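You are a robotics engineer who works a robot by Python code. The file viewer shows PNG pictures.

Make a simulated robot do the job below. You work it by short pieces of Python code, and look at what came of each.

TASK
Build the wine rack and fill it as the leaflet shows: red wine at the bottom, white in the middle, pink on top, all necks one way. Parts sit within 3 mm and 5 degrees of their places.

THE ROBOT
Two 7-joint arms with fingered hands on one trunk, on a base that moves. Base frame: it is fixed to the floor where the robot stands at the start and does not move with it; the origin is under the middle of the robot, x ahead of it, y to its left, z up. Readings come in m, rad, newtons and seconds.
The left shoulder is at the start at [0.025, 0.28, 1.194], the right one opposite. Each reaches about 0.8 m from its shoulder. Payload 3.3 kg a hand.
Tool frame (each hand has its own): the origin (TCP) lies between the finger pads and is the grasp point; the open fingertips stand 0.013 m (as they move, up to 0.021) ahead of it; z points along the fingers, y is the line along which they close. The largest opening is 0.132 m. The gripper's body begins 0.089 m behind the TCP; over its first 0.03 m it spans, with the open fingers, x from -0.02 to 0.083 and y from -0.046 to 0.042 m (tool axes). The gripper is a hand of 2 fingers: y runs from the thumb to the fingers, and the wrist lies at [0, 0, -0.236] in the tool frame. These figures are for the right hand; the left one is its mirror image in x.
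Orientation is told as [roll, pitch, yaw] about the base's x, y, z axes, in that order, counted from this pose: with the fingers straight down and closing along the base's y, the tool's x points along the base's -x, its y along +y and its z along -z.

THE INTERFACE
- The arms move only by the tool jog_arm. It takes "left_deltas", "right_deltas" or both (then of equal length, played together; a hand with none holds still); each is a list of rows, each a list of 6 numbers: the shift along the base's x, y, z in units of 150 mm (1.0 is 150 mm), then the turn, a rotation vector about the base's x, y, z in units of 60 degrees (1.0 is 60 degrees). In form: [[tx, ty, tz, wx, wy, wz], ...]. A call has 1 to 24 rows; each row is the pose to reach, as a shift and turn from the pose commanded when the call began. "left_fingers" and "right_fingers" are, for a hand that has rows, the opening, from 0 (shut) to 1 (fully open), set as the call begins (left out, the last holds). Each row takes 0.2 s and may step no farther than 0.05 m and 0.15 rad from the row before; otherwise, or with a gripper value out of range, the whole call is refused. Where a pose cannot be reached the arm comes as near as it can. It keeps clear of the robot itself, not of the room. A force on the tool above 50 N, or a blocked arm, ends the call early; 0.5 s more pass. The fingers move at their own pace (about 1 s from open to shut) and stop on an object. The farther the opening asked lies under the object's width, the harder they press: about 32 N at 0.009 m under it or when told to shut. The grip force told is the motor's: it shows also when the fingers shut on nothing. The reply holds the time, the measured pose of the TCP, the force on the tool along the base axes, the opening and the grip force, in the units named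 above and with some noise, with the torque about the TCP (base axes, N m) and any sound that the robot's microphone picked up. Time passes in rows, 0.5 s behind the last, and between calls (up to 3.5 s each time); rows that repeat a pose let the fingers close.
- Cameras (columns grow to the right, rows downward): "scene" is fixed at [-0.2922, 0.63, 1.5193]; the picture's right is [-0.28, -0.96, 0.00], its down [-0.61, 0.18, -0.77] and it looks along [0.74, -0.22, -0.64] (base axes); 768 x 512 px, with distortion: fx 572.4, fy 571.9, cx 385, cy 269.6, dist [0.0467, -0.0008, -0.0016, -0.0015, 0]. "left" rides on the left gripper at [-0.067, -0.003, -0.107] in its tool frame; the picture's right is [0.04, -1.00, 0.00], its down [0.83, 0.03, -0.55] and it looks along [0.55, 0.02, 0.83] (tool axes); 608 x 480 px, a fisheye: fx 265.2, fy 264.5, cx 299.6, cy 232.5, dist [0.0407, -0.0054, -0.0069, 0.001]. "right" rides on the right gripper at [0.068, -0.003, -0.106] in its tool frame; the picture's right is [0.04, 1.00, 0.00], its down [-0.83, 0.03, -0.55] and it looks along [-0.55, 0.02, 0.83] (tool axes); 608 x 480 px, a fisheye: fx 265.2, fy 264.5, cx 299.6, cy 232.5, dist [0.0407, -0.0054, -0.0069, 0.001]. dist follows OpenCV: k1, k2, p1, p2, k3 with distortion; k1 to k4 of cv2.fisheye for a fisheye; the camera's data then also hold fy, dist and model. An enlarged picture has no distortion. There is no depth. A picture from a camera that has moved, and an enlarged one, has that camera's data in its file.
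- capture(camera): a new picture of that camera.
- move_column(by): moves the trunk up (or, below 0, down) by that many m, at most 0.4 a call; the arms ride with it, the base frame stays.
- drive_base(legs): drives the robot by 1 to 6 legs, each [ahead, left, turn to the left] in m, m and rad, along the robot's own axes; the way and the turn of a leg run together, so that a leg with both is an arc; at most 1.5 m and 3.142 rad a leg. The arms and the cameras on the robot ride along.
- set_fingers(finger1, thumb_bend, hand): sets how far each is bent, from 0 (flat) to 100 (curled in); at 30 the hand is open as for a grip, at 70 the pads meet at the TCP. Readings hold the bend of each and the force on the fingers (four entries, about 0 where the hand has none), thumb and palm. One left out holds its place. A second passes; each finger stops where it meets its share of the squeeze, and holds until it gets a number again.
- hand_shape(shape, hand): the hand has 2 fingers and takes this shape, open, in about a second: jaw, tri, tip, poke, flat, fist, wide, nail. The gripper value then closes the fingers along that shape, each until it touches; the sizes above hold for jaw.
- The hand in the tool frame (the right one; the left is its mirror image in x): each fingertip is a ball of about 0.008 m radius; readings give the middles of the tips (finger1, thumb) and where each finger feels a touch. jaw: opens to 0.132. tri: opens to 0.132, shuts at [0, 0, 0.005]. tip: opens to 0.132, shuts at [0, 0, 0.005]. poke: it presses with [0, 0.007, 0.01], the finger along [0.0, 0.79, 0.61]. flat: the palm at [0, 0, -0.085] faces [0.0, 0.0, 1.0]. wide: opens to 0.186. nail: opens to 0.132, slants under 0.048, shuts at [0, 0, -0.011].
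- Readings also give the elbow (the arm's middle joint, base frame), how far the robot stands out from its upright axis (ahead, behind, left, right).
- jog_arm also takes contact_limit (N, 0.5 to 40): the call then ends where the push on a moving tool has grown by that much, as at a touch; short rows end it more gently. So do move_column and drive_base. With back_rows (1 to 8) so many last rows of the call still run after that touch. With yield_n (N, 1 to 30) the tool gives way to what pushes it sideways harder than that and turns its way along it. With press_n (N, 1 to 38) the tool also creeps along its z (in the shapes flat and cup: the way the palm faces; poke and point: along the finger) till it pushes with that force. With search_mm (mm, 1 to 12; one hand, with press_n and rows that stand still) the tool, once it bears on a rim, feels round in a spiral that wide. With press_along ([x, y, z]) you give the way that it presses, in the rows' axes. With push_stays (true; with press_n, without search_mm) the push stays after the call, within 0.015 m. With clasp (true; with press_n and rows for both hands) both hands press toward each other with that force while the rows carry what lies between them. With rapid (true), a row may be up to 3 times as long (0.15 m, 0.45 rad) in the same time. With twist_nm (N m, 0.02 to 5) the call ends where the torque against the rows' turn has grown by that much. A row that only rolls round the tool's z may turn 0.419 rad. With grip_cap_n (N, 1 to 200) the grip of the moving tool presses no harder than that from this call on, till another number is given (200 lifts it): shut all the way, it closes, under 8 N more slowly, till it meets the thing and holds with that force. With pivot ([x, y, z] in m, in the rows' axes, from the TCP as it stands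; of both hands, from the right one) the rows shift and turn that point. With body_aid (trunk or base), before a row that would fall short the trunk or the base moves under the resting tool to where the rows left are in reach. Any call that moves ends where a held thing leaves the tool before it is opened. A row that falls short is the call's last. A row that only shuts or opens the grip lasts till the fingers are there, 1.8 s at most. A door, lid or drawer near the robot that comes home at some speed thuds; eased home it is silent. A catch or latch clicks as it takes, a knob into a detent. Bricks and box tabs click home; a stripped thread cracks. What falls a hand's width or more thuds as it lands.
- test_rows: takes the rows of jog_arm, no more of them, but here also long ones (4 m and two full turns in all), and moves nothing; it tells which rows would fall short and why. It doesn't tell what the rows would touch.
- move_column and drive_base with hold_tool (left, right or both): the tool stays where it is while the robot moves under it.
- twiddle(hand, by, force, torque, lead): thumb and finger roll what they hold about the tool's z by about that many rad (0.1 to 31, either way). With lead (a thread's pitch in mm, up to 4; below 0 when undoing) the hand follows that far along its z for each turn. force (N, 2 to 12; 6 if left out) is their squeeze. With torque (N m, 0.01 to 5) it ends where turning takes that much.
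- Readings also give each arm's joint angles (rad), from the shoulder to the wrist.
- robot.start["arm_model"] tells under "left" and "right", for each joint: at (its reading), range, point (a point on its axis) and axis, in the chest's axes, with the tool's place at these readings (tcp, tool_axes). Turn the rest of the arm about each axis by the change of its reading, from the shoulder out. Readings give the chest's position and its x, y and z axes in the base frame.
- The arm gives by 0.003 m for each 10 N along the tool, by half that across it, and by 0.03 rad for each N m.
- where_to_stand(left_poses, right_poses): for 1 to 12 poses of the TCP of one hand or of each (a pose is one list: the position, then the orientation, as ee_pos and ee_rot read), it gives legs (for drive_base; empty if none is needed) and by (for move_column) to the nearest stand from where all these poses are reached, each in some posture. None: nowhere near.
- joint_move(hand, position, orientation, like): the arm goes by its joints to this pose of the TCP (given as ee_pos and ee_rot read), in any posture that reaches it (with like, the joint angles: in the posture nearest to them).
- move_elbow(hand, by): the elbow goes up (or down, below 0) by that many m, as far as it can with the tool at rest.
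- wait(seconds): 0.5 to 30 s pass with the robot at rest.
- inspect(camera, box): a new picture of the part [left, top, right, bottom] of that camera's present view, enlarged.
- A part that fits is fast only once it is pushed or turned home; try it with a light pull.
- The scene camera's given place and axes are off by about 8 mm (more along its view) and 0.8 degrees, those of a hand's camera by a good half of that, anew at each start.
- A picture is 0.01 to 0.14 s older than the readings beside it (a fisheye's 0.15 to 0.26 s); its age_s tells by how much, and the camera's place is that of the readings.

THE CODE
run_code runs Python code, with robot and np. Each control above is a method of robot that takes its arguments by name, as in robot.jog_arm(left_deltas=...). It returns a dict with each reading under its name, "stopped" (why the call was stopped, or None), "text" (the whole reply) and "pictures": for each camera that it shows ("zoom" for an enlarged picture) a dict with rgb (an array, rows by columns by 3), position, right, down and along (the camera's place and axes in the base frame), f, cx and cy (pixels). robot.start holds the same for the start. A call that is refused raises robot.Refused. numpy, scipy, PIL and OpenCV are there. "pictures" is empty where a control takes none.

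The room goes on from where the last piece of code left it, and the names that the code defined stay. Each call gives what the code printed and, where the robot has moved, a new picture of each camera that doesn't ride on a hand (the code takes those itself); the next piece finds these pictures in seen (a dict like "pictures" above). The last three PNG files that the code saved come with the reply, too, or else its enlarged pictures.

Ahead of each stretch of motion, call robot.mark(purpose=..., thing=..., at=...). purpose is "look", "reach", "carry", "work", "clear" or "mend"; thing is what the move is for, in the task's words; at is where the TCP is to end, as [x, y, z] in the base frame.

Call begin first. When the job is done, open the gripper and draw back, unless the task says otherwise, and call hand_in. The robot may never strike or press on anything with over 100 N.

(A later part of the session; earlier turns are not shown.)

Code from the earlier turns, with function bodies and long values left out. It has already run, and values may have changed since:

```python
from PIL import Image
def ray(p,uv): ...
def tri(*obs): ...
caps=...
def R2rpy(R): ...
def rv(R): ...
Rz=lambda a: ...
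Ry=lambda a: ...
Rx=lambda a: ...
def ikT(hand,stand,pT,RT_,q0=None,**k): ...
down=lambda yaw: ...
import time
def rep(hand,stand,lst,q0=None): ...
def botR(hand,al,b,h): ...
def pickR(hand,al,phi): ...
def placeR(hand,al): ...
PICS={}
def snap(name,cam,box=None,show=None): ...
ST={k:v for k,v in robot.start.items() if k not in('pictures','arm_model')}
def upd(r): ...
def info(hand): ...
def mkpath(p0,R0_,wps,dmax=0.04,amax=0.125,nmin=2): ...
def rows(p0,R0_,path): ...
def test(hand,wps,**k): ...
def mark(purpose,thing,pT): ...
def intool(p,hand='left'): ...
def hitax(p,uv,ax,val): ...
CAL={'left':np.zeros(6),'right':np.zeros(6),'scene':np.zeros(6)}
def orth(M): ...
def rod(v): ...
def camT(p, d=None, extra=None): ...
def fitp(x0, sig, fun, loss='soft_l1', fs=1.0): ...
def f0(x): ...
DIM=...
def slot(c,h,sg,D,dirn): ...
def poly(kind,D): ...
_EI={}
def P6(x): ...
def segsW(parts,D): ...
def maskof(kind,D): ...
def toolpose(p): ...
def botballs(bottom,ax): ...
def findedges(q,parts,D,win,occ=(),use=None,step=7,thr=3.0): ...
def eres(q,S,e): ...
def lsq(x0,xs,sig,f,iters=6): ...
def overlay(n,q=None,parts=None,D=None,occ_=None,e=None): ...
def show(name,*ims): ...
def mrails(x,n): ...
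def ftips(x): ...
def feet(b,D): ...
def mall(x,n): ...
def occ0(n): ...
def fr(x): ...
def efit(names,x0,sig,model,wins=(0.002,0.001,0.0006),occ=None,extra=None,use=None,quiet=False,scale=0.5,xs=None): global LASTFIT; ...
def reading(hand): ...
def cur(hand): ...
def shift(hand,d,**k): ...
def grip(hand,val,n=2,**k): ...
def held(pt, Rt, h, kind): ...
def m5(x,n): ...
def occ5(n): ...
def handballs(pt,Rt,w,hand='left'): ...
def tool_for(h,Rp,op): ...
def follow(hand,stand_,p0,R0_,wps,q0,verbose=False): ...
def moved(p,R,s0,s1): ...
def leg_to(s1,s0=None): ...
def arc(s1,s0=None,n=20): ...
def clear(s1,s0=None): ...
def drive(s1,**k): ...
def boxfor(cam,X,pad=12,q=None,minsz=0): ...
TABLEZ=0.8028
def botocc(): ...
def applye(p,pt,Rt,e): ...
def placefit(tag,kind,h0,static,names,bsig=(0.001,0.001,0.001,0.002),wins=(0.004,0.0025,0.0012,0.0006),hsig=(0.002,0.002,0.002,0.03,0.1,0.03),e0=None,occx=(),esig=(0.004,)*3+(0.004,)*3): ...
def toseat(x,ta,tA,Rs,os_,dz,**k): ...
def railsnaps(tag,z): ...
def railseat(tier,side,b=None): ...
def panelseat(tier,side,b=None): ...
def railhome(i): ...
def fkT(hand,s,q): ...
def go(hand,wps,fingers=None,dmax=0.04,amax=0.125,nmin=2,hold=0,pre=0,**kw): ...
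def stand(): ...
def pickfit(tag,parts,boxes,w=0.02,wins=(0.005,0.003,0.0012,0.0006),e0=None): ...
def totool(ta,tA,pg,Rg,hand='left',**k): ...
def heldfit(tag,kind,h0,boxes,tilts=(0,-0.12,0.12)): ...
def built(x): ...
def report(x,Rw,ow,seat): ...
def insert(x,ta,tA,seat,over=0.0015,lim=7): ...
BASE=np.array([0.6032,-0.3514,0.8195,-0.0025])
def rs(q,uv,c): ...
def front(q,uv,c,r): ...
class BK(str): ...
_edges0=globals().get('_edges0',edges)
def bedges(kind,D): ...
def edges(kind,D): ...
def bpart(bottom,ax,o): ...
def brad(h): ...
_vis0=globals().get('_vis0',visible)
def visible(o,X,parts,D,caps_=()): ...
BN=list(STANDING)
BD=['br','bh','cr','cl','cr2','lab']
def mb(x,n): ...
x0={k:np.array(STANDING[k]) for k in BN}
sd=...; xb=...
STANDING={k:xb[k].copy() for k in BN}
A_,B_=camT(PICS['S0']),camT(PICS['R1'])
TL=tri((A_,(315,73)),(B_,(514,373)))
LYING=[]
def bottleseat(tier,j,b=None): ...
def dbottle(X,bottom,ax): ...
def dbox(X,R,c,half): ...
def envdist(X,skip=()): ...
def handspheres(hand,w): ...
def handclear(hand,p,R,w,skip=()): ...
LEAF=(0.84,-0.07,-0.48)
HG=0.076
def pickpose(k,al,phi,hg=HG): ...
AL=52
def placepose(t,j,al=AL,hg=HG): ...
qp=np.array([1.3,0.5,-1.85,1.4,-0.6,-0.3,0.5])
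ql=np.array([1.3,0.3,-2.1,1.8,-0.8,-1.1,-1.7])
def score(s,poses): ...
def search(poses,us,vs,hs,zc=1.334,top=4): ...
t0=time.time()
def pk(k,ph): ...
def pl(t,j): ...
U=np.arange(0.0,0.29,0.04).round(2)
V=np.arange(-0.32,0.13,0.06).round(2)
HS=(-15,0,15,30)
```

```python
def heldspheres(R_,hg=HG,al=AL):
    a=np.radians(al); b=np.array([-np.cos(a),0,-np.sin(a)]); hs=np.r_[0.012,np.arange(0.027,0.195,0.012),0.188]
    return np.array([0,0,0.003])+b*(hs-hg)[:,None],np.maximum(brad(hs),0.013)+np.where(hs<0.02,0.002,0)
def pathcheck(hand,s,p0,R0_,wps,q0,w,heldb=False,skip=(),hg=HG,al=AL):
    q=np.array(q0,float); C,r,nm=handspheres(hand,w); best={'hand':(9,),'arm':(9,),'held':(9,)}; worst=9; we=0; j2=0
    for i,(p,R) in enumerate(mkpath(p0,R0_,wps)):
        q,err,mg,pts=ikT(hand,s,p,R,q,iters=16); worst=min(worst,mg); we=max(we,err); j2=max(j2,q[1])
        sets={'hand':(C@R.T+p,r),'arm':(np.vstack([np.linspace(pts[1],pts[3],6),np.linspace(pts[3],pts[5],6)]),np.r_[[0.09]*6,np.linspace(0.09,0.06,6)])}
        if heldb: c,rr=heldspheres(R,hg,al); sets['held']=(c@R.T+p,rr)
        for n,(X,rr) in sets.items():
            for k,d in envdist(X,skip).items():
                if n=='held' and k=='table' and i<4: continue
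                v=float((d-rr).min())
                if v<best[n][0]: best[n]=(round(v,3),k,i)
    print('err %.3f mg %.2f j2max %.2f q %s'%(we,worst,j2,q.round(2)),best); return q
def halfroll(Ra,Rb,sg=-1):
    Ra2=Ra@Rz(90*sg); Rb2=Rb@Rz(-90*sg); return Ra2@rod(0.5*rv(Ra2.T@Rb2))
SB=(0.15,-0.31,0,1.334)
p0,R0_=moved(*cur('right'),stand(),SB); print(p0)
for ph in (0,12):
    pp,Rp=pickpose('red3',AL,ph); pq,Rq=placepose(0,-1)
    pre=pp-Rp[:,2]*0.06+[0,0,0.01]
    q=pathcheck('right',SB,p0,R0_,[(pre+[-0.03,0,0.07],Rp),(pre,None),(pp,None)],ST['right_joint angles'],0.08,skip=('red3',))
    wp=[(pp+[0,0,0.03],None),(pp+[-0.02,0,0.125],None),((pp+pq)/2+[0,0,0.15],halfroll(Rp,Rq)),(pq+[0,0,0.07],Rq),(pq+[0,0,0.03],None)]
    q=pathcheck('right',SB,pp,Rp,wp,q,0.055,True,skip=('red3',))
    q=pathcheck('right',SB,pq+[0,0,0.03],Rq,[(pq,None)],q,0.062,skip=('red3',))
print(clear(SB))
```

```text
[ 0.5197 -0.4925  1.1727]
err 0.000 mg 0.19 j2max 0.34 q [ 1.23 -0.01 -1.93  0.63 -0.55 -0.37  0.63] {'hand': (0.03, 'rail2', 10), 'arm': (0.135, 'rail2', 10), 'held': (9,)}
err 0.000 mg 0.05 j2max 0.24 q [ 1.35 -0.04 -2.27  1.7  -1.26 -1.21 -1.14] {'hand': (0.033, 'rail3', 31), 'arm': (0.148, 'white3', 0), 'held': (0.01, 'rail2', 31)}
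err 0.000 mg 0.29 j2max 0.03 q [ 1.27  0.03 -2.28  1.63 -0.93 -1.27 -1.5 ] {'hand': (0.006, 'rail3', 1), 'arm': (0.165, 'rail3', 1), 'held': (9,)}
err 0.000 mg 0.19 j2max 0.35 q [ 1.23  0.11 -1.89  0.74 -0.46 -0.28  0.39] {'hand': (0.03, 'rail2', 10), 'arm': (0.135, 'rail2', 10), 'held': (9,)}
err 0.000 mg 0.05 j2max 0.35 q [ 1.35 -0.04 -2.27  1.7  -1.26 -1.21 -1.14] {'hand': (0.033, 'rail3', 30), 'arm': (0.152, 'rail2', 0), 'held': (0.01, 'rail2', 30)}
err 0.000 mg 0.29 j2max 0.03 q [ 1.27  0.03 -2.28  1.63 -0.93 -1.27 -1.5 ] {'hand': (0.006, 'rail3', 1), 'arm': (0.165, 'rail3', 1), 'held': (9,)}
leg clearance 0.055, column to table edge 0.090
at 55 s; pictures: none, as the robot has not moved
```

```python
pp,Rp=pickpose('red3',AL,12)
wp=[(pp+[0,0,0.03],None),(pp+[-0.02,0,0.12],None),((pp+pq)/2+[0,0,0.13],halfroll(Rp,Rq)),(pq+[0,0,0.06],Rq),(pq+[0,0,0.03],None)]
for s in [(0.15,-0.31,0,1.334),(0.14,-0.28,0,1.334),(0.15,-0.28,0,1.334),(0.12,-0.28,5,1.334),(0.16,-0.28,-5,1.334),(0.1,-0.28,10,1.334)]:
    q,err,mg,_=ikT('right',s,pp,Rp,qp); print(s,q.round(2)); q=pathcheck('right',s,pp,Rp,wp,q,0.055,True,skip=('red3',)); print(ikT('right',s,pq,Rq,q)[:3])
```

```text
(0.15, -0.31, 0, 1.334) [ 1.15  0.14 -1.64  0.73 -0.48 -0.37  0.16]
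err 0.000 mg 0.05 j2max 0.36 q [ 1.34 -0.03 -2.25  1.7  -1.26 -1.22 -1.17] {'hand': (0.033, 'rail3', 30), 'arm': (0.152, 'rail2', 0), 'held': (0.01, 'rail2', 30)}
(array([ 1.2241,  0.1217, -2.2029,  1.6607, -0.7505, -1.3288, -1.768 ]), np.float64(2.0206364052201326e-16), np.float64(0.36275794707075004))
(0.14, -0.28, 0, 1.334) [ 1.16  0.17 -1.65  0.68 -0.47 -0.3   0.13]
err 0.000 mg 0.10 j2max 0.47 q [ 1.36  0.14 -2.26  1.78 -0.97 -1.27 -1.49] {'hand': (0.033, 'rail3', 30), 'arm': (0.152, 'rail2', 0), 'held': (0.01, 'rail2', 30)}
(array([ 1.3026,  0.1766, -2.331 ,  1.7091, -0.5656, -1.2877, -1.8369]), np.float64(6.206335383118183e-17), np.float64(0.2346441945339781))
(0.15, -0.28, 0, 1.334) [ 1.15  0.22 -1.65  0.8  -0.47 -0.36  0.16]
err 0.000 mg 0.06 j2max 0.47 q [ 1.36  0.07 -2.29  1.79 -1.15 -1.27 -1.26] {'hand': (0.033, 'rail3', 30), 'arm': (0.152, 'rail2', 0), 'held': (0.01, 'rail2', 30)}
(array([ 1.2937,  0.1618, -2.3253,  1.73  , -0.6606, -1.316 , -1.7421]), np.float64(1.7554167342883506e-16), np.float64(0.24031928944765157))
(0.12, -0.28, 5, 1.334) [ 1.16  0.28 -1.64  0.75 -0.47 -0.31  0.17]
err 0.000 mg 0.09 j2max 0.57 q [ 1.37  0.2  -2.27  1.79 -1.04 -1.27 -1.38] {'hand': (0.033, 'rail3', 30), 'arm': (0.152, 'rail2', 0), 'held': (0.01, 'rail2', 30)}
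(array([ 1.3062,  0.2484, -2.3243,  1.7233, -0.613 , -1.295 , -1.7677]), np.float64(3.1031676915590914e-16), np.float64(0.2412851959919866))
(0.16, -0.28, -5, 1.334) [ 1.15  0.06 -1.65  0.62 -0.47 -0.28  0.09]
err 0.000 mg 0.12 j2max 0.38 q [ 1.35  0.09 -2.26  1.78 -0.88 -1.28 -1.61] {'hand': (0.033, 'rail3', 30), 'arm': (0.152, 'rail2', 0), 'held': (0.01, 'rail2', 30)}
(array([ 1.2994,  0.1102, -2.3443,  1.6987, -0.5039, -1.2798, -1.9154]), np.float64(2.3263411494723067e-16), np.float64(0.22135764921119616))
(0.1, -0.28, 10, 1.334) [ 1.15  0.39 -1.64  0.8  -0.46 -0.32  0.21]
err 0.000 mg 0.07 j2max 0.68 q [ 1.38  0.26 -2.29  1.81 -1.08 -1.27 -1.29] {'hand': (0.033, 'rail3', 30), 'arm': (0.152, 'rail2', 0), 'held': (0.01, 'rail2', 30)}
(array([ 1.311 ,  0.3257, -2.3259,  1.7411, -0.6432, -1.3015, -1.7097]), np.float64(2.618455766672135e-16), np.float64(0.23973216567438094))
at 55 s; pictures: none, as the robot has not moved
```

```python
p,R=cur('left'); s=stand()
park=np.array([s[0],s[1],0])+Rz(s[2])@[0.33,0.28,1.14]
mark('clear','second rail',park)
go('left',[(p+[0,0,0.035],None),(p+[0.005,0,0.10],None),(park,down(s[2]+105))],fingers=0.16,pre=1,dmax=0.04)
snap('S18_r','scene',[440,135,610,250],'a.png')
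SB=(0.135,-0.285,0,1.334)
mark('reach','red wine bottle',pp)
drive(SB); info('right')
snap('R19','right',show='b.png'); snap('L19','left',show='c.png')
pre=pp-Rp[:,2]*0.065+[0,0,0.012]
wp=[(pre+[-0.03,0,0.07],Rp),(pre,None)]
t=test('right',wp+[(pp,None)])
```

```text
left t 58.8 T [ 0.6177 -0.3205  1.1367] rpy [ 0.03 -0.18 60.07] w 0.0215 grip 0.1 F [-0.6 -0.3 -0.1] M [ 0.02 -0.02  0.02] stopped: None
   q [2.288, 0.726, -2.066, 2.15, -1.295, 0.435, 0.051] elbow [ 0.65 -0.11  1.48] stand (0.1862, -0.2855, -44.85, 1.3336)
leg clearance 0.077, column to table edge 0.090
drove to (0.1311, -0.2839, 0.07, 1.3322) t 61.3 None
right t 61.3 T [ 0.5031 -0.4617  1.1749] rpy [-0.16  0.17  0.03] w 0.1323 grip 0.0 F [-0.5 -0.1  0.1] M [-0.   -0.02  0.03] stopped: None
   q [2.136, 0.36, -1.777, 1.778, -1.466, 0.51, 1.391] elbow [ 0.39 -0.64  1.48] stand (0.1311, -0.2839, 0.07, 1.3322)
test: every row is in reach
right fingertips at the last pose, as now bent (base frame): [[0.844, 0.054, 0.878], [0.944, -0.055, 0.878]]
at 61 s; pictures: scene, a.png, b.png, c.png
```

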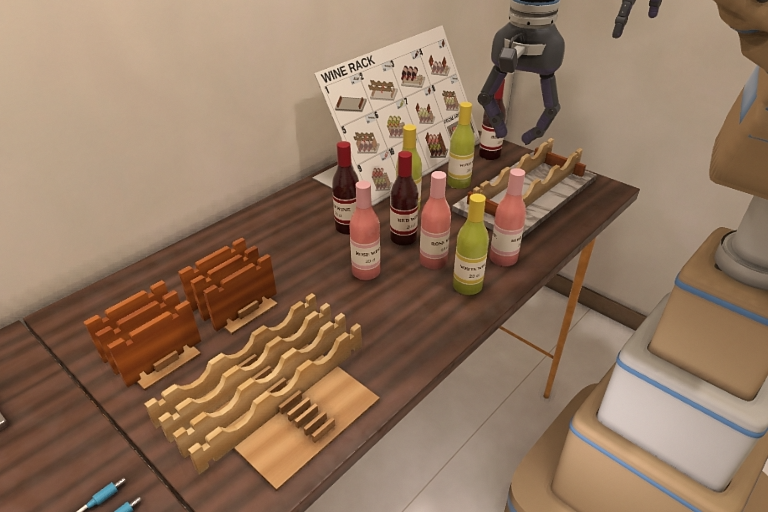

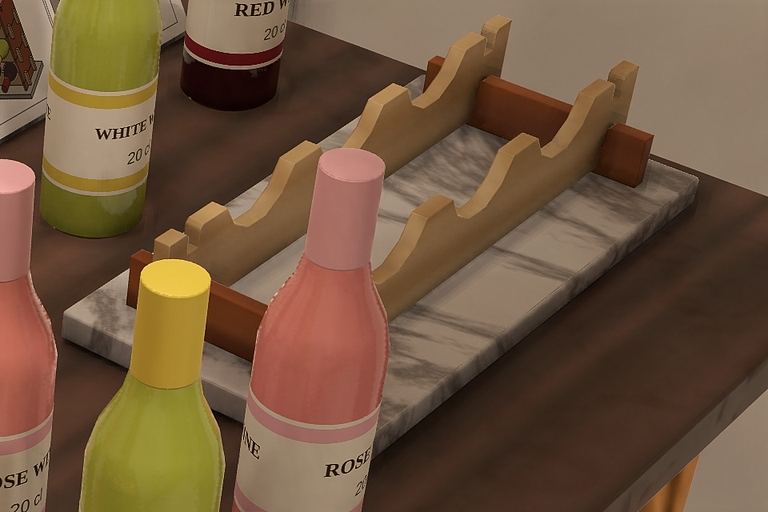

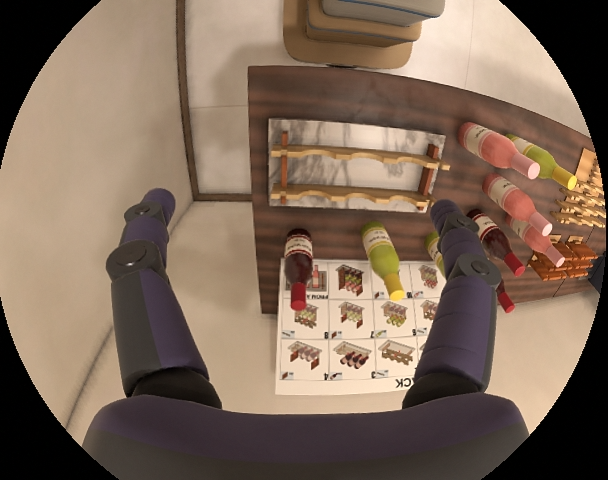

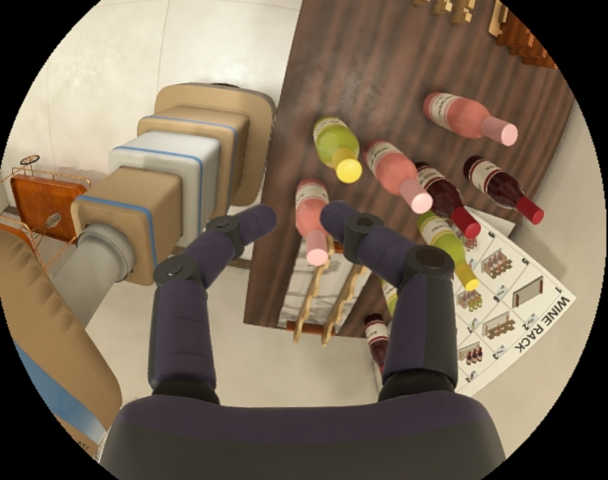

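```python
snap('R19_1','right',[262,115,362,215]); snap('R19_2','right',[355,120,455,220]); snap('R19_3','right',[260,220,420,320])
p=snap('R19_leaf','right',[275,250,335,310]); Image.fromarray(p['rgb'][::-1,::-1]).save('c.png')
go('right',wp,fingers=0.6,dmax=0.035)
print(ST['right_fingertips'])
snap('R20_0','right',show='a.png')
pt,Rt=cur('right')
snap('S20_f','scene',boxfor('scene',[pt+Rt@[0,0.06,0.01],pt+Rt@[0,-0.06,0.01],pt+Rt@[0,0.05,-0.05],pt+Rt@[0,-0.05,-0.05]],pad=8),'b.png')
```

```text
right t 64.7 T [ 0.7282 -0.462   0.9436] rpy [ -0.02 -38.01  12.17] w 0.0796 grip 0.0 F [-0.2  0.1  0. ] M [-0.01 -0.   -0.01] stopped: None
   q [1.513, 0.311, -2.149, 1.265, -0.499, -0.36, 0.733] elbow [ 0.44 -0.63  1.3 ] stand (0.1312, -0.284, -0.05, 1.3338)
[[-0.0002, 0.0467, 0.0051], [-0.0002, -0.0487, 0.0054]]
at 65 s; pictures: scene, c.png, a.png, b.png
```

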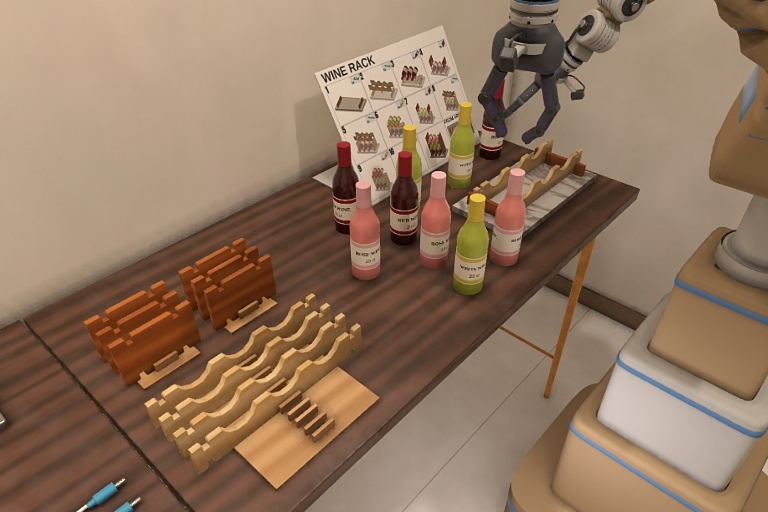

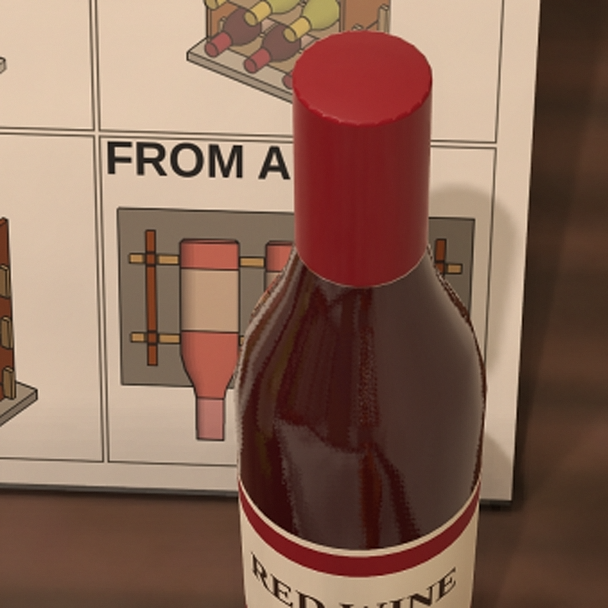

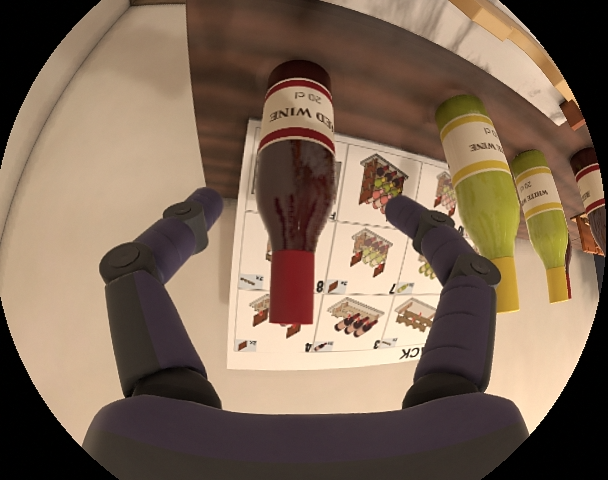

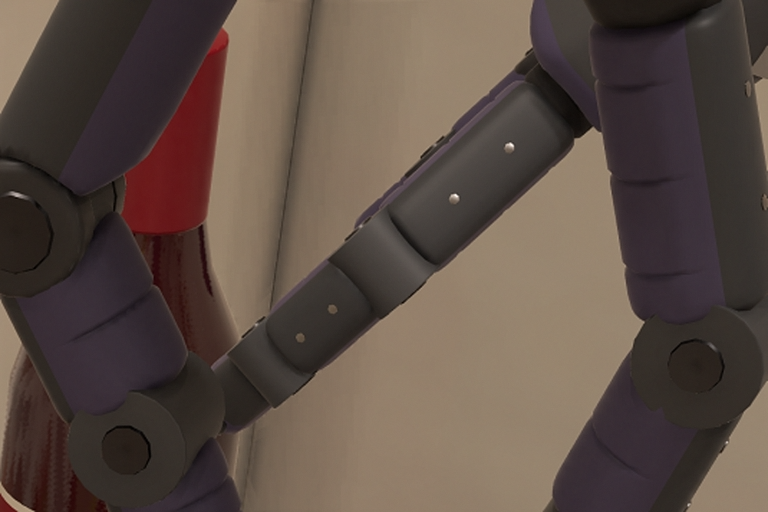

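```python
a=snap('R20f1','right',[175,170,245,240]); b=snap('R20f2','right',[370,175,440,245])
show('a.png',a['rgb'],b['rgb']); show('b.png',PICS['R0f1']['rgb'],PICS['R0f2']['rgb'])
snap('R20_1','right',[235,50,365,180]); snap('R20_2','right',[215,170,375,330]); snap('R20_3','right',[420,90,540,230])
```

```text
at 65 s; pictures: a.png, b.png
```

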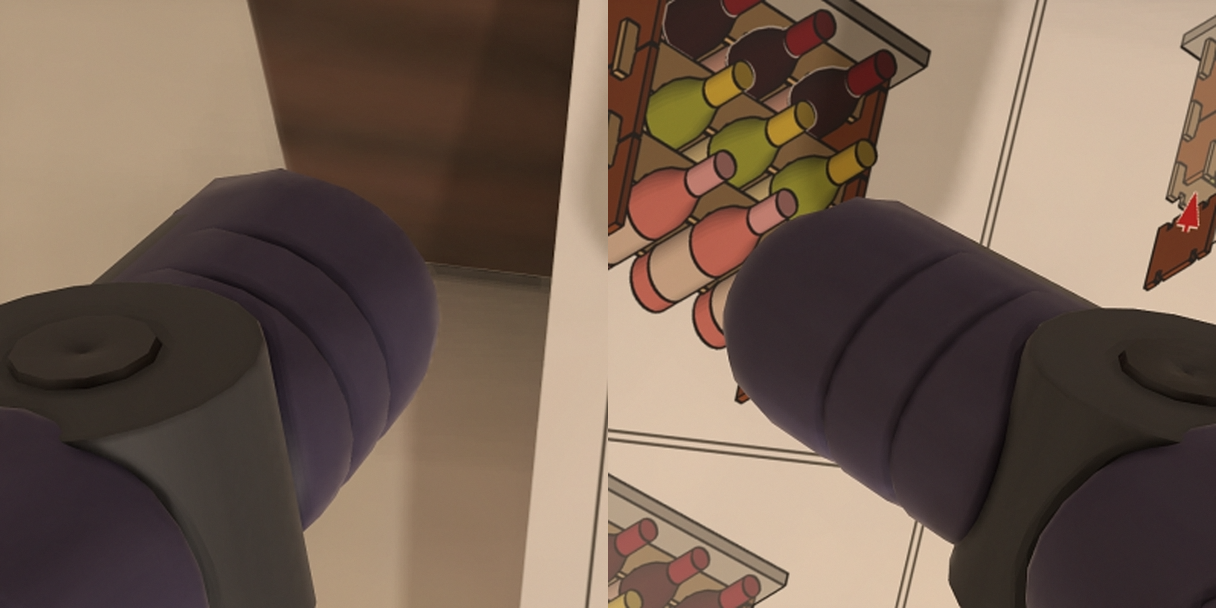

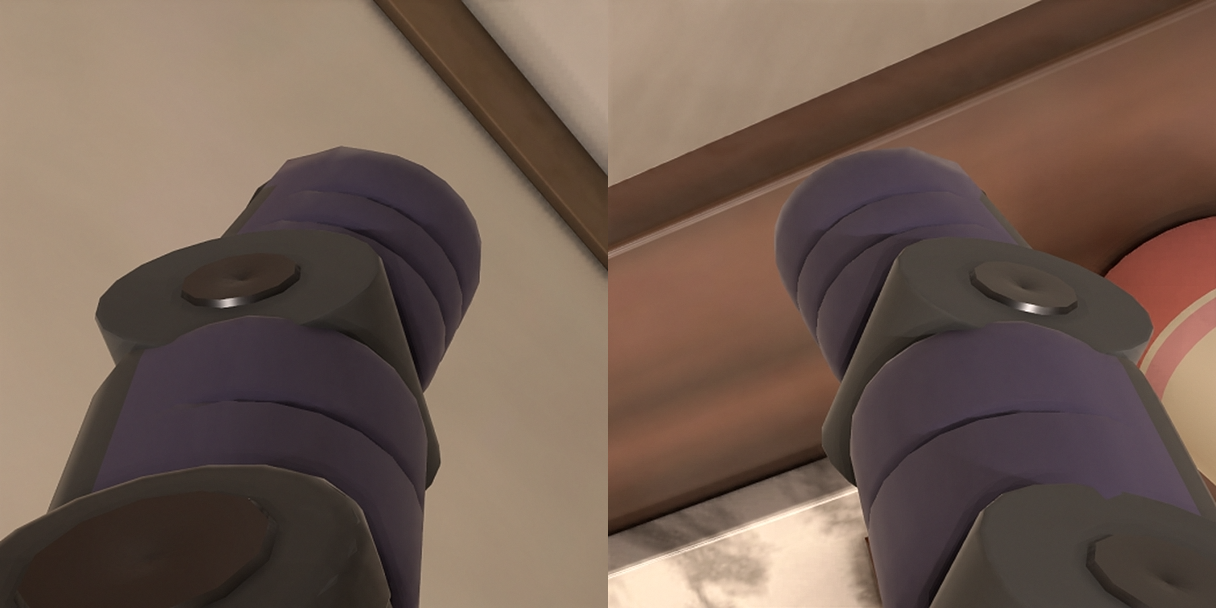

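```python
TIPR=[('R20f1',(0,-0.0485,0.005),[(283,169),(335,181),(400,225),(430,275),(437,320),(425,370)]),('R20f2',(0,0.0475,0.005),[(252,197),(195,217),(145,255),(119,310),(124,360),(140,395)]),
('R0f1',(0,-0.0742,0.0047),[(341,146),(395,156),(445,180),(475,220),(481,260),(470,303)]),('R0f2',(0,0.0732,0.0045),[(290,148),(245,153),(195,180),(170,225),(170,260),(183,293)])]
def ftipsR(x):
    r=[]
    for n,c,pts in TIPR:
        pt,Rt=toolpose(PICS[n]); q=camT(PICS[n],x['right']); c=pt+Rt@(np.array(c)+x['to'])
        for uv in pts:
            o,d=ray(q,uv); r.append((np.linalg.norm(np.cross(c-o,d))-x['tr'])/0.0005)
    return np.array(r)
def world(x,n,skip=()):
    key='e'+(n[:n.index('_')] if '_' in n else n[:2]); o=camT(PICS[n],x.get(PICS[n]['cam']),x.get(key))['position']
    return built(dict(b=x.get('b',BASE)))+[bpart(np.r_[p,TABLEZ],[0,0,1],o) for k,p in STANDING.items() if k not in skip]+[bpart(*bottleseat(t,j),o) for t,j in LYING]
def mR(x,n):
    if n in('R0a','R1r','R1l'): return feet(BASE,DIM),DIM
    return world(x,n),DIM
E2=[0.002]*3+[0.0012]*3
x0=dict(right=np.zeros(6),to=np.zeros(3),tr=0.0083,eR0=np.zeros(6),eR1=np.zeros(6),eR19=np.zeros(6),eR20=np.zeros(6))
xs,_=lsq(x0,x0,dict(right=[0.005]*3+[0.003]*3,tr=0.0003),ftipsR); print(xs['right'],ftipsR(xs).round(1))
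xs['right']=(xs['right']+CAL['right'])/2
xr,sd=efit(['R0a','R1r','R1l','R19_1','R19_2','R19_3','R20_1','R20_2','R20_3'],x0,dict(right=[0.005]*3+[0.003]*3,tr=0.0003,to=0.0005,eR0=E2,eR1=E2,eR19=[0.003]*6,eR20=[0.003]*6),mR,wins=(0.006,0.004,0.002,0.001,0.0006),occ=lambda n:handballs(*toolpose(PICS[n]),0.08 if n.startswith('R20') else 0.132),extra=ftipsR,xs=dict(right=xs['right']))
for k in sd: print(k,xr[k],sd[k])
show('a.png',overlay('R19_1'),overlay('R20_1'));show('b.png',overlay('R20_2'),overlay('R20_3'))
```

```text
[-0.0026 -0.001   0.0017 -0.0032  0.0069  0.0052] [ 0.5 -0.  -0.2 -0.   0.1  0.2  0.1 -0.5 -0.1  0.2 -0.1 -0.1  0.7 -0.5 -0.2 -0.1 -0.2  0.4 -0.1  0.1  0.5  0.1 -0.3 -0.4]
R0a 150/150 0.29 | R1r 143/143 0.22 | R1l 49/60 0.21 | R19_1 448/458 0.53 | R19_2 426/427 0.45 | R19_3 321/452 0.75 | R20_1 185/186 0.31 | R20_2 67/67 1.04 | R20_3 305/310 0.24
right [-0.0012 -0.002   0.0018 -0.0022  0.007   0.0042] [0.0014 0.0015 0.0011 0.0005 0.0005 0.0006]
tr 0.008213224635484156 [0.0002]
to [ 0.0005  0.0008 -0.0002] [0.0004 0.0004 0.0005]
eR0 [ 0.0012 -0.0014  0.0016  0.0002  0.0013  0.0007] [0.0017 0.0015 0.0013 0.0007 0.0008 0.0009]
eR1 [ 0.0025  0.0007  0.0009 -0.0003  0.0016  0.0002] [0.0014 0.0015 0.0012 0.0007 0.0007 0.0007]
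eR19 [-0.0044 -0.0025 -0.003  -0.0027  0.0042  0.0001] [0.0016 0.0015 0.0012 0.0006 0.0006 0.0007]
eR20 [ 0.0007  0.0008 -0.0014 -0.0006  0.0057  0.0033] [0.0013 0.0016 0.0014 0.0006 0.0005 0.0006]
at 65 s; pictures: a.png, b.png
```

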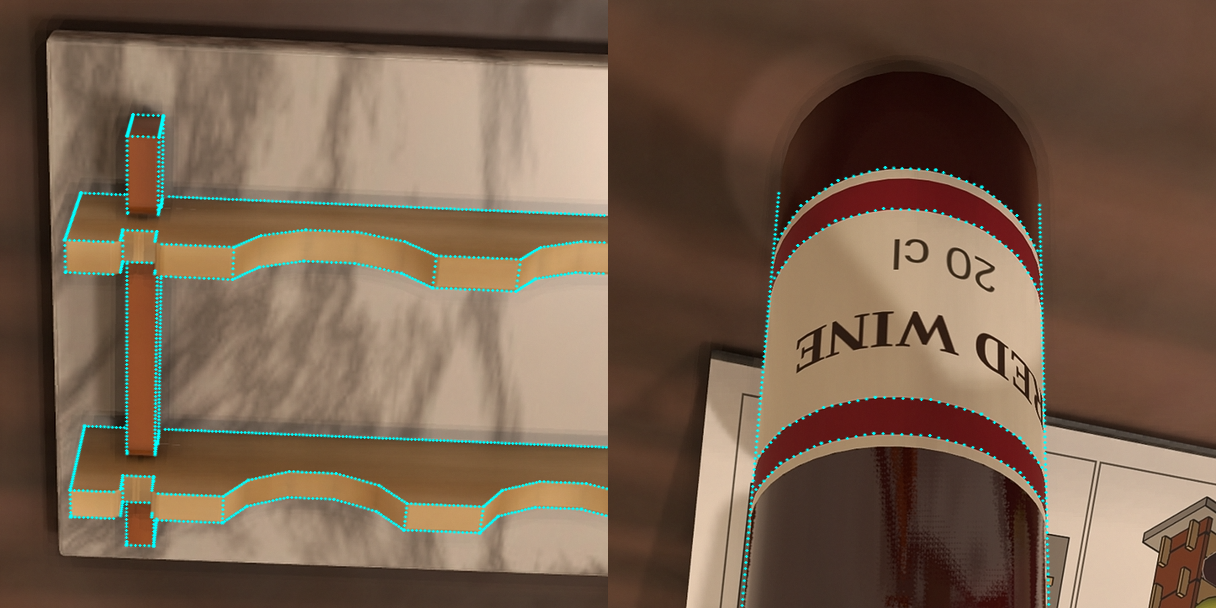

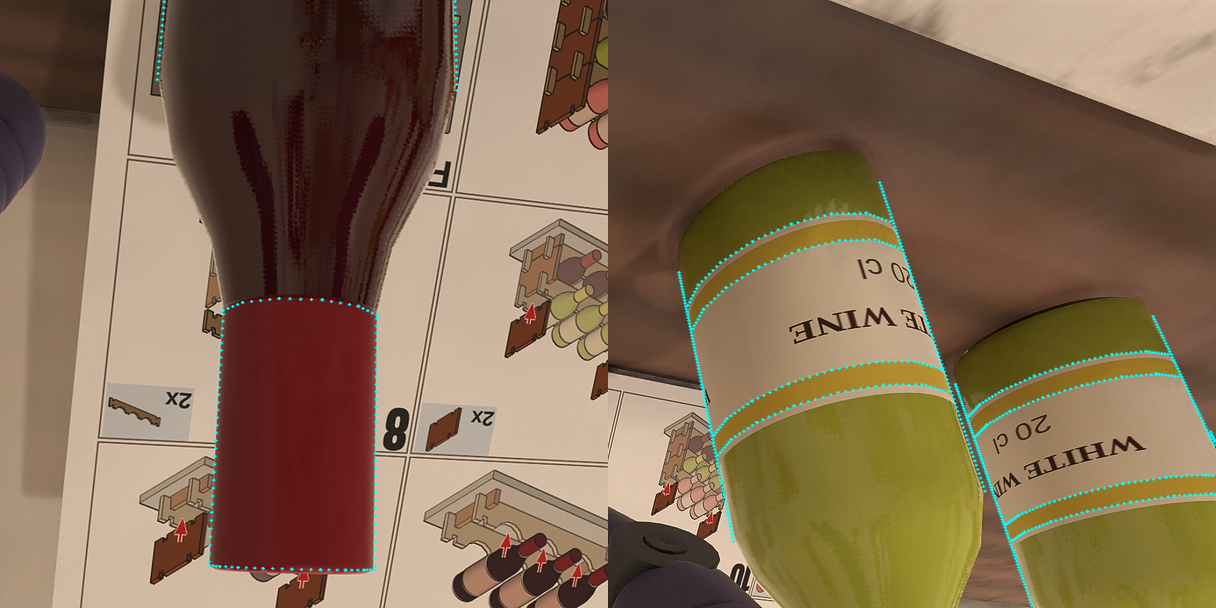

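```python
CAL['right']=xr['right'].copy(); TO=xr['to'].copy()
DIM['lab']=np.array([0.0278,0.0303,0.0375,0.0782,0.0853,0.0878])
def mR2(x,n):
    D=dict(DIM); D.update({k:x[k] for k in BD if k in x}); return world(x,n),D
x0=dict(eR20=xr['eR20'],**{k:DIM[k] for k in BD})
xr2,sd=efit(['R20_1','R20_2','R20_3','S17_b1','S17_b2','S17_b3'],x0,dict(eR20=[0.003]*6,**{k:0.0007 for k in BD}),mR2,wins=(0.001,0.0007,0.0005),occ=lambda n:handballs(*toolpose(PICS[n]),0.08) if n[0]=='R' else [],use=range(4,13))
for k in sd: print(k,xr2[k],sd[k])
for k in BD: DIM[k]=xr2[k]
def bottlefit(tag,k,e0,w=0.08,extra=()):
    pt,Rt=cur('right'); c=np.r_[STANDING[k],TABLEZ]; names=[]
    def ringpts(h0,h1,r): return [c+[r*np.cos(a),r*np.sin(a),h] for a in np.linspace(0,6.28,12) for h in(h0,h1)]
    for i,b in enumerate([boxfor('right',ringpts(0.01,0.11,0.03),pad=6),boxfor('right',ringpts(0.14,0.197,0.016),pad=12)]+list(extra)):
        n='R%s_%d'%(tag,i+1); snap(n,'right',b); names.append(n)
    key='eR'+tag; pl=PICS[names[0]]; sv=STANDING[k].copy()
    def model(x,n):
        STANDING[k]=x['c']; P=world(x,n); STANDING[k]=sv; return P,DIM
    x,sd=efit(names,{key:e0,'c':sv},{key:[0.004]*6,'c':0.001},model,wins=(0.005,0.003,0.0015,0.0007),occ=lambda n:handballs(*applye(pl,pt,Rt,e0),w))
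    ta,tA=applye(pl,pt,Rt,x[key]); ta=ta+tA@TO-np.r_[x['c']-sv,0]
    print('e',x[key],'bottle moved',x['c']-sv); return x[key],ta,tA
eR,ta,tA=bottlefit('21','red3',xr2['eR20'],extra=[[420,90,540,230]])
print('true tool',ta,np.degrees(R2rpy(tA)),'wanted',pre)
show('a.png',overlay('R21_1'),overlay('R21_2'))
```

```text
R20_1 185/186 0.29 | R20_2 69/69 0.55 | R20_3 302/310 0.23 | S17_b1 918/921 0.31 | S17_b2 488/491 0.43 | S17_b3 686/687 0.28
eR20 [ 0.0008  0.0009 -0.0013 -0.0005  0.0057  0.0033] [0.0003 0.0011 0.0004 0.0002 0.0001 0.0002]
br 0.02751627039194956 [0.]
bh 0.19498135485366463 [0.0001]
cr 0.01298118318886432 [0.0001]
cl 0.15390838143913654 [0.0001]
cr2 0.013113286306970857 [0.0001]
lab [0.0279 0.0303 0.0375 0.0782 0.0853 0.0878] [0.0001 0.0007 0.0001 0.0001 0.0007 0.0001]
R21_1 185/185 0.28 | R21_2 69/69 0.75 | R21_3 307/310 0.25
e [ 0.0008  0.0008 -0.0012 -0.0005  0.0057  0.0033] bottle moved [ 0. -0.]
true tool [ 0.727  -0.4557  0.9466] [  0.0472 -37.978   12.0591] wanted [ 0.7317 -0.4603  0.9444]
at 65 s; pictures: a.png
```

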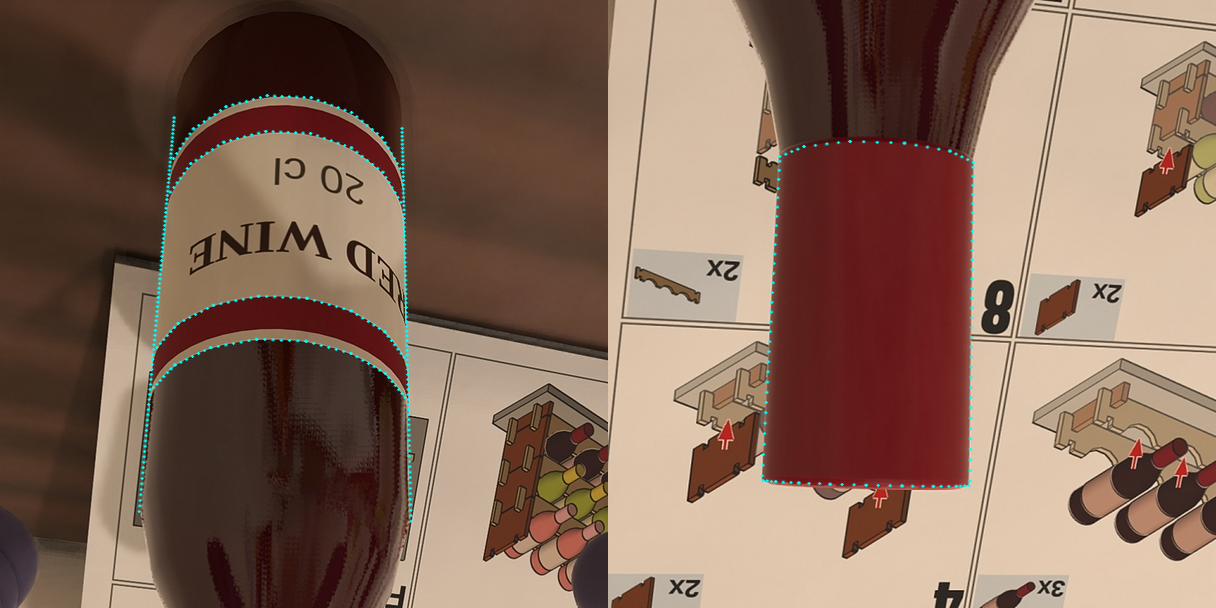

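```python
p,R=cur('right'); dp=p-ta; dR=tA.T@R
go('right',[(pp-Rp[:,2]*0.03+dp,Rp@dR),(pp+dp,None)],dmax=0.02)
eR,ta,tA=bottlefit('22','red3',eR); print('off mm',((pp-ta)@Rp*1000).round(1))
if np.abs(pp-ta).max()<0.003:
    grip('right',0)
snap('R23_0','right',show='a.png')
pt,Rt=cur('right'); snap('S23_f','scene',boxfor('scene',[pt+[0,0,0.13],pt-[0,0,0.08],pt+[0.05,0,0],pt-[0.15,0,0]],pad=4),'b.png')
```

```text
right t 66.9 T [ 0.7747 -0.4573  0.8816] rpy [ -0.08 -38.18  12.1 ] w 0.0796 grip 0.2 F [0.2 0.2 0.2] M [-0.02  0.   -0.02] stopped: None
   q [1.258, 0.051, -2.175, 0.565, -0.37, -0.054, 0.579] elbow [ 0.43 -0.56  1.23] stand (0.1312, -0.284, -0.05, 1.3338)
R22_1 178/178 0.24 | R22_2 27/27 0.22
e [ 0.0009 -0.0008 -0.0012 -0.0021  0.0064  0.0003] bottle moved [0.0001 0.0001]
off mm [ 1.4 -1.3 -0.2]
right t 68.6 T [ 0.7739 -0.4564  0.8793] rpy [ -0.03 -38.03  12.04] w 0.0475 grip 31.9 F [ 1.  -0.8 -0.2] M [-0.01 -0.03 -0.02] stopped: None
   q [1.257, 0.051, -2.175, 0.564, -0.368, -0.052, 0.578] elbow [ 0.42 -0.56  1.23] stand (0.1312, -0.284, -0.05, 1.3338)
   >> right_touch: [[0.0005, 0.0266, 0.005], [0.001, -0.0273, 0.004]]
   fingers [30.0, 0.0, 0.1, 0.0, 30.3, 0.0] [[0.0005, 0.0322, 0.0055], [0.0001, -0.0315, 0.0041]]
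at 69 s; pictures: scene, a.png, b.png
```

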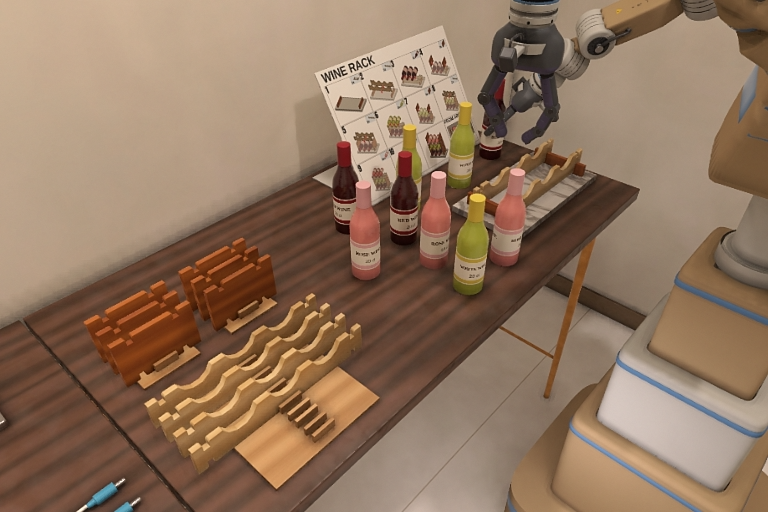

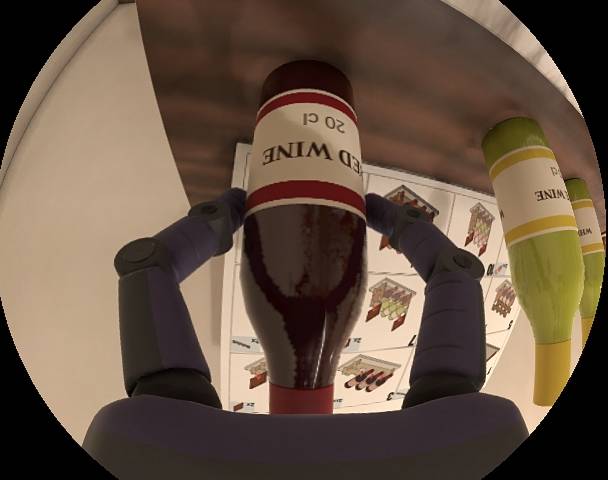

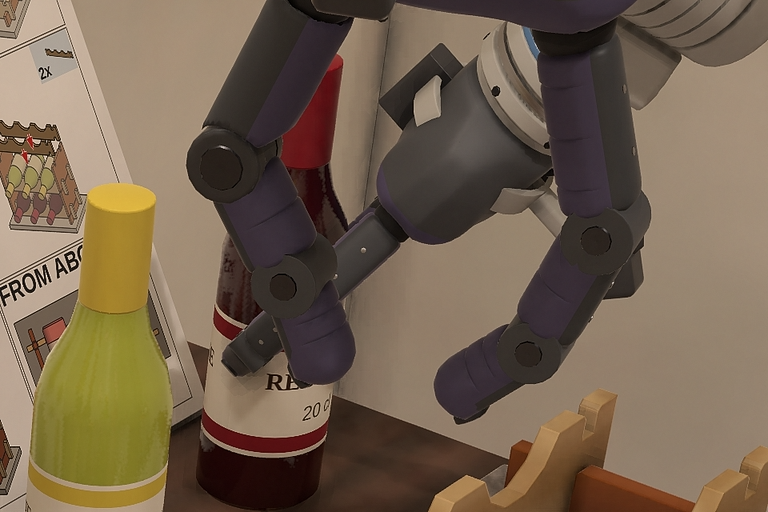

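```python
def heldbottle(pt,Rt,hb):
    # hb: pinch height, offset across (toward palm side), offset along y, angle al (rad), side tilt
    a=hb[3]; b=np.array([-np.cos(a),hb[4],-np.sin(a)]); b/=np.linalg.norm(b); n=np.array([np.sin(a),0,-np.cos(a)])
    c=np.array([0,0,0.0046])+n*hb[1]+[0,hb[2],0]
    return pt+Rt@(c-b*hb[0]),Rt@b
HB0=np.array([0.076,0,0,np.radians(AL),0])
def heldbfit(tag,hb0):
    names=[]
    for i,b in enumerate([[225,50,385,210],[215,170,395,350],[240,300,370,405]]): n='R%s_%d'%(tag,i+1); snap(n,'right',b); names.append(n)
    pl=PICS[names[0]]; pt,Rt=toolpose(pl); o=camT(pl)['position']
    x,sd=efit(names,dict(hb=hb0),dict(hb=[0.004,0.003,0.003,0.08,0.05]),lambda x,n:([bpart(*heldbottle(pt,Rt,x['hb']),o)],DIM),wins=(0.005,0.003,0.0015,0.0007),occ=lambda n:handballs(pt,Rt,0.048))
    hb=x['hb']; print('in hand: height %.4f off %.4f %.4f angle %.2f side %.2f'%(hb[0],hb[1],hb[2],np.degrees(hb[3]),np.degrees(hb[4]))); return hb
hb=heldbfit('23',HB0)
del STANDING['red3']
p,R=cur('right'); pq,Rq=placepose(0,-1)
mark('carry','red wine bottle',pq)
go('right',[(p+[0,0,0.03],None),(p+[-0.02,0,0.12],None)],dmax=0.025,hold=2)
print(ST['right_finger forces'],ST['right_fingertips'])
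hb=heldbfit('24',hb); show('a.png',overlay('R24_1'),overlay('R24_2'))
```

```text
R23_1 157/157 0.24 | R23_2 93/93 0.23 | R23_3 29/29 0.26
in hand: height 0.0764 off 0.0023 0.0002 angle 51.97 side 0.08
right t 71.1 T [ 0.7525 -0.4591  0.9999] rpy [ -0.05 -38.07  12.05] w 0.0476 grip 31.6 F [-0.6 -0.9 -3.8] M [-0.02 -0.03  0.04] stopped: None
   q [1.592, 0.316, -2.033, 1.227, -0.642, -0.286, 0.7] elbow [ 0.44 -0.63  1.33] stand (0.1312, -0.284, -0.05, 1.3344)
   >> right_touch: [[-0.0002, 0.027, 0.0043], [0.0013, -0.0272, 0.0041]]
[30.3, 0.0, 0.1, 0.1, 30.2, 0.0] [[0.0005, 0.0322, 0.0055], [0.0001, -0.0315, 0.0041]]
R24_1 159/159 0.24 | R24_2 94/94 0.24 | R24_3 29/29 0.24
in hand: height 0.0764 off 0.0027 0.0006 angle 52.37 side 0.30
at 71 s; pictures: scene, a.png
```

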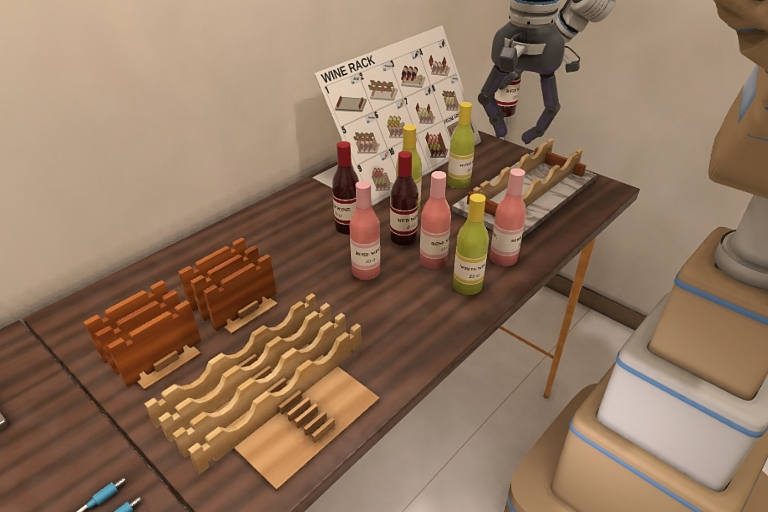

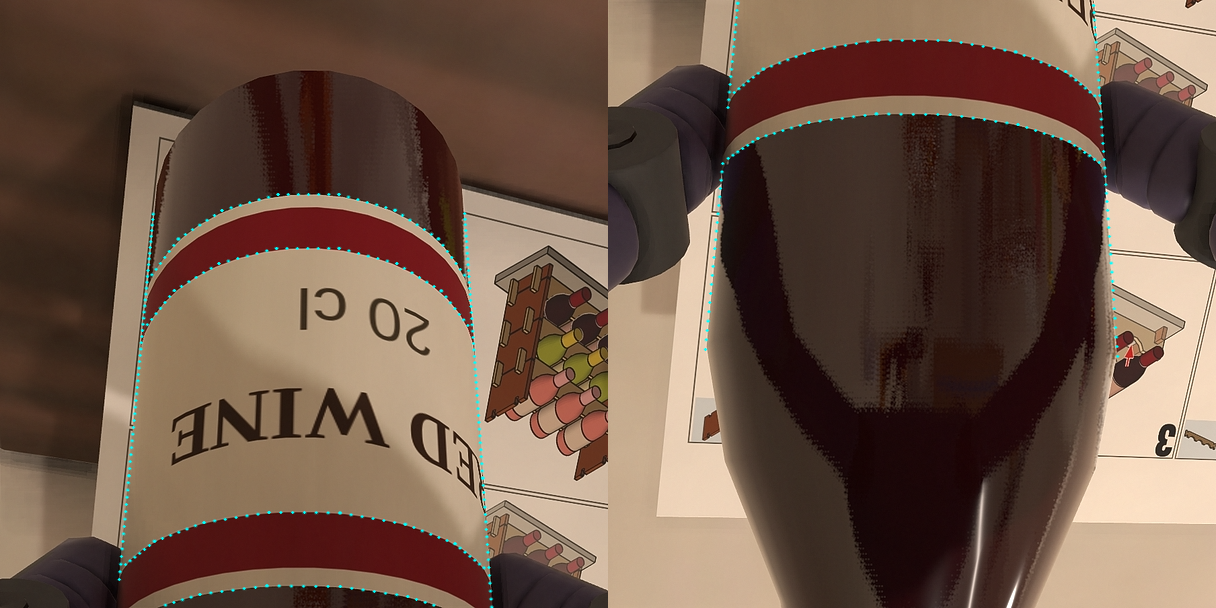

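```python
def btool(hb,seat,dz=0):
    b0,a0=heldbottle(np.zeros(3),np.eye(3),hb); y=np.array([0,1.,0]); y=y-a0*(a0@y); y/=np.linalg.norm(y); A=np.array([a0,y,np.cross(a0,y)]).T
    bs,ax=seat; yw=np.cross([0,0,1.],ax); yw/=np.linalg.norm(yw); B=np.array([ax,yw,np.cross(ax,yw)]).T
    R=B@A.T; return bs+[0,0,dz]-R@b0,R
def bottleseat(tier,j,b=None):
    b=BASE if b is None else b; R=rod([0,0,b[3]]); return b[:3]+R@[0.0585,j*DIM['sp'],0.004+tier*0.09+0.0298+0.0276],R@[-1,0,0]
pq2,Rq2=btool(hb,bottleseat(0,-1)); print(pq2,pq,np.degrees(rv(Rq2@Rq.T)))
p,R=cur('right')
wp=[(np.array([0.69,-0.445,1.0]),halfroll(R,Rq2)),(pq2+[0.025,0,0.075],Rq2),(pq2+[0,0,0.04],None)]
q=pathcheck('right',stand(),p,R,wp,ST['right_joint angles'],0.05,True)
t=test('right',wp+[(pq2,None)])
if 'every row' in t['text']:
    go('right',wp,dmax=0.03,amax=0.13,hold=2); print(ST['right_finger forces'],ST['right_fingertips'])
    hb=heldbfit('25',hb); snap('R25_0','right',show='a.png'); snap('S25_0','scene',[470,100,640,230],'b.png')
```

```text
[ 0.5815 -0.4305  0.881 ] [ 0.5841 -0.4311  0.8827] [-0.0019 -0.3746 -0.2966]
err 0.000 mg 0.46 j2max 0.42 q [ 1.29  0.26 -2.11  1.8  -0.81 -1.33 -1.82] {'hand': (0.039, 'rail3', 26), 'arm': (0.194, 'rail3', 26), 'held': (0.019, 'rail2', 26)}
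test: every row is in reach
right fingertips at the last pose, as now bent (base frame): [[0.738, -0.101, 0.878], [0.705, -0.046, 0.879]]
right t 77.4 T [ 0.5837 -0.4283  0.9207] rpy [ -0.16  52.52 179.13] w 0.0477 grip 32.6 F [ 0.4  0.2 -4.2] M [-0.02  0.03 -0.04] stopped: None
   q [1.353, 0.087, -2.239, 1.747, -1.086, -1.246, -1.375] elbow [ 0.43 -0.57  1.25] stand (0.1312, -0.284, -0.05, 1.3364)
   >> right_touch: [[0.0001, 0.027, 0.0049], [0.0009, -0.0273, 0.0041]]
[31.2, 0.0, 0.0, 0.0, 31.1, 0.0] [[0.0005, 0.0322, 0.0055], [0.0001, -0.0315, 0.0041]]
R25_1 159/159 0.27 | R25_2 93/93 0.24 | R25_3 28/28 0.24
in hand: height 0.0763 off 0.0028 0.0006 angle 52.67 side 0.38
at 77 s; pictures: scene, a.png, b.png
```

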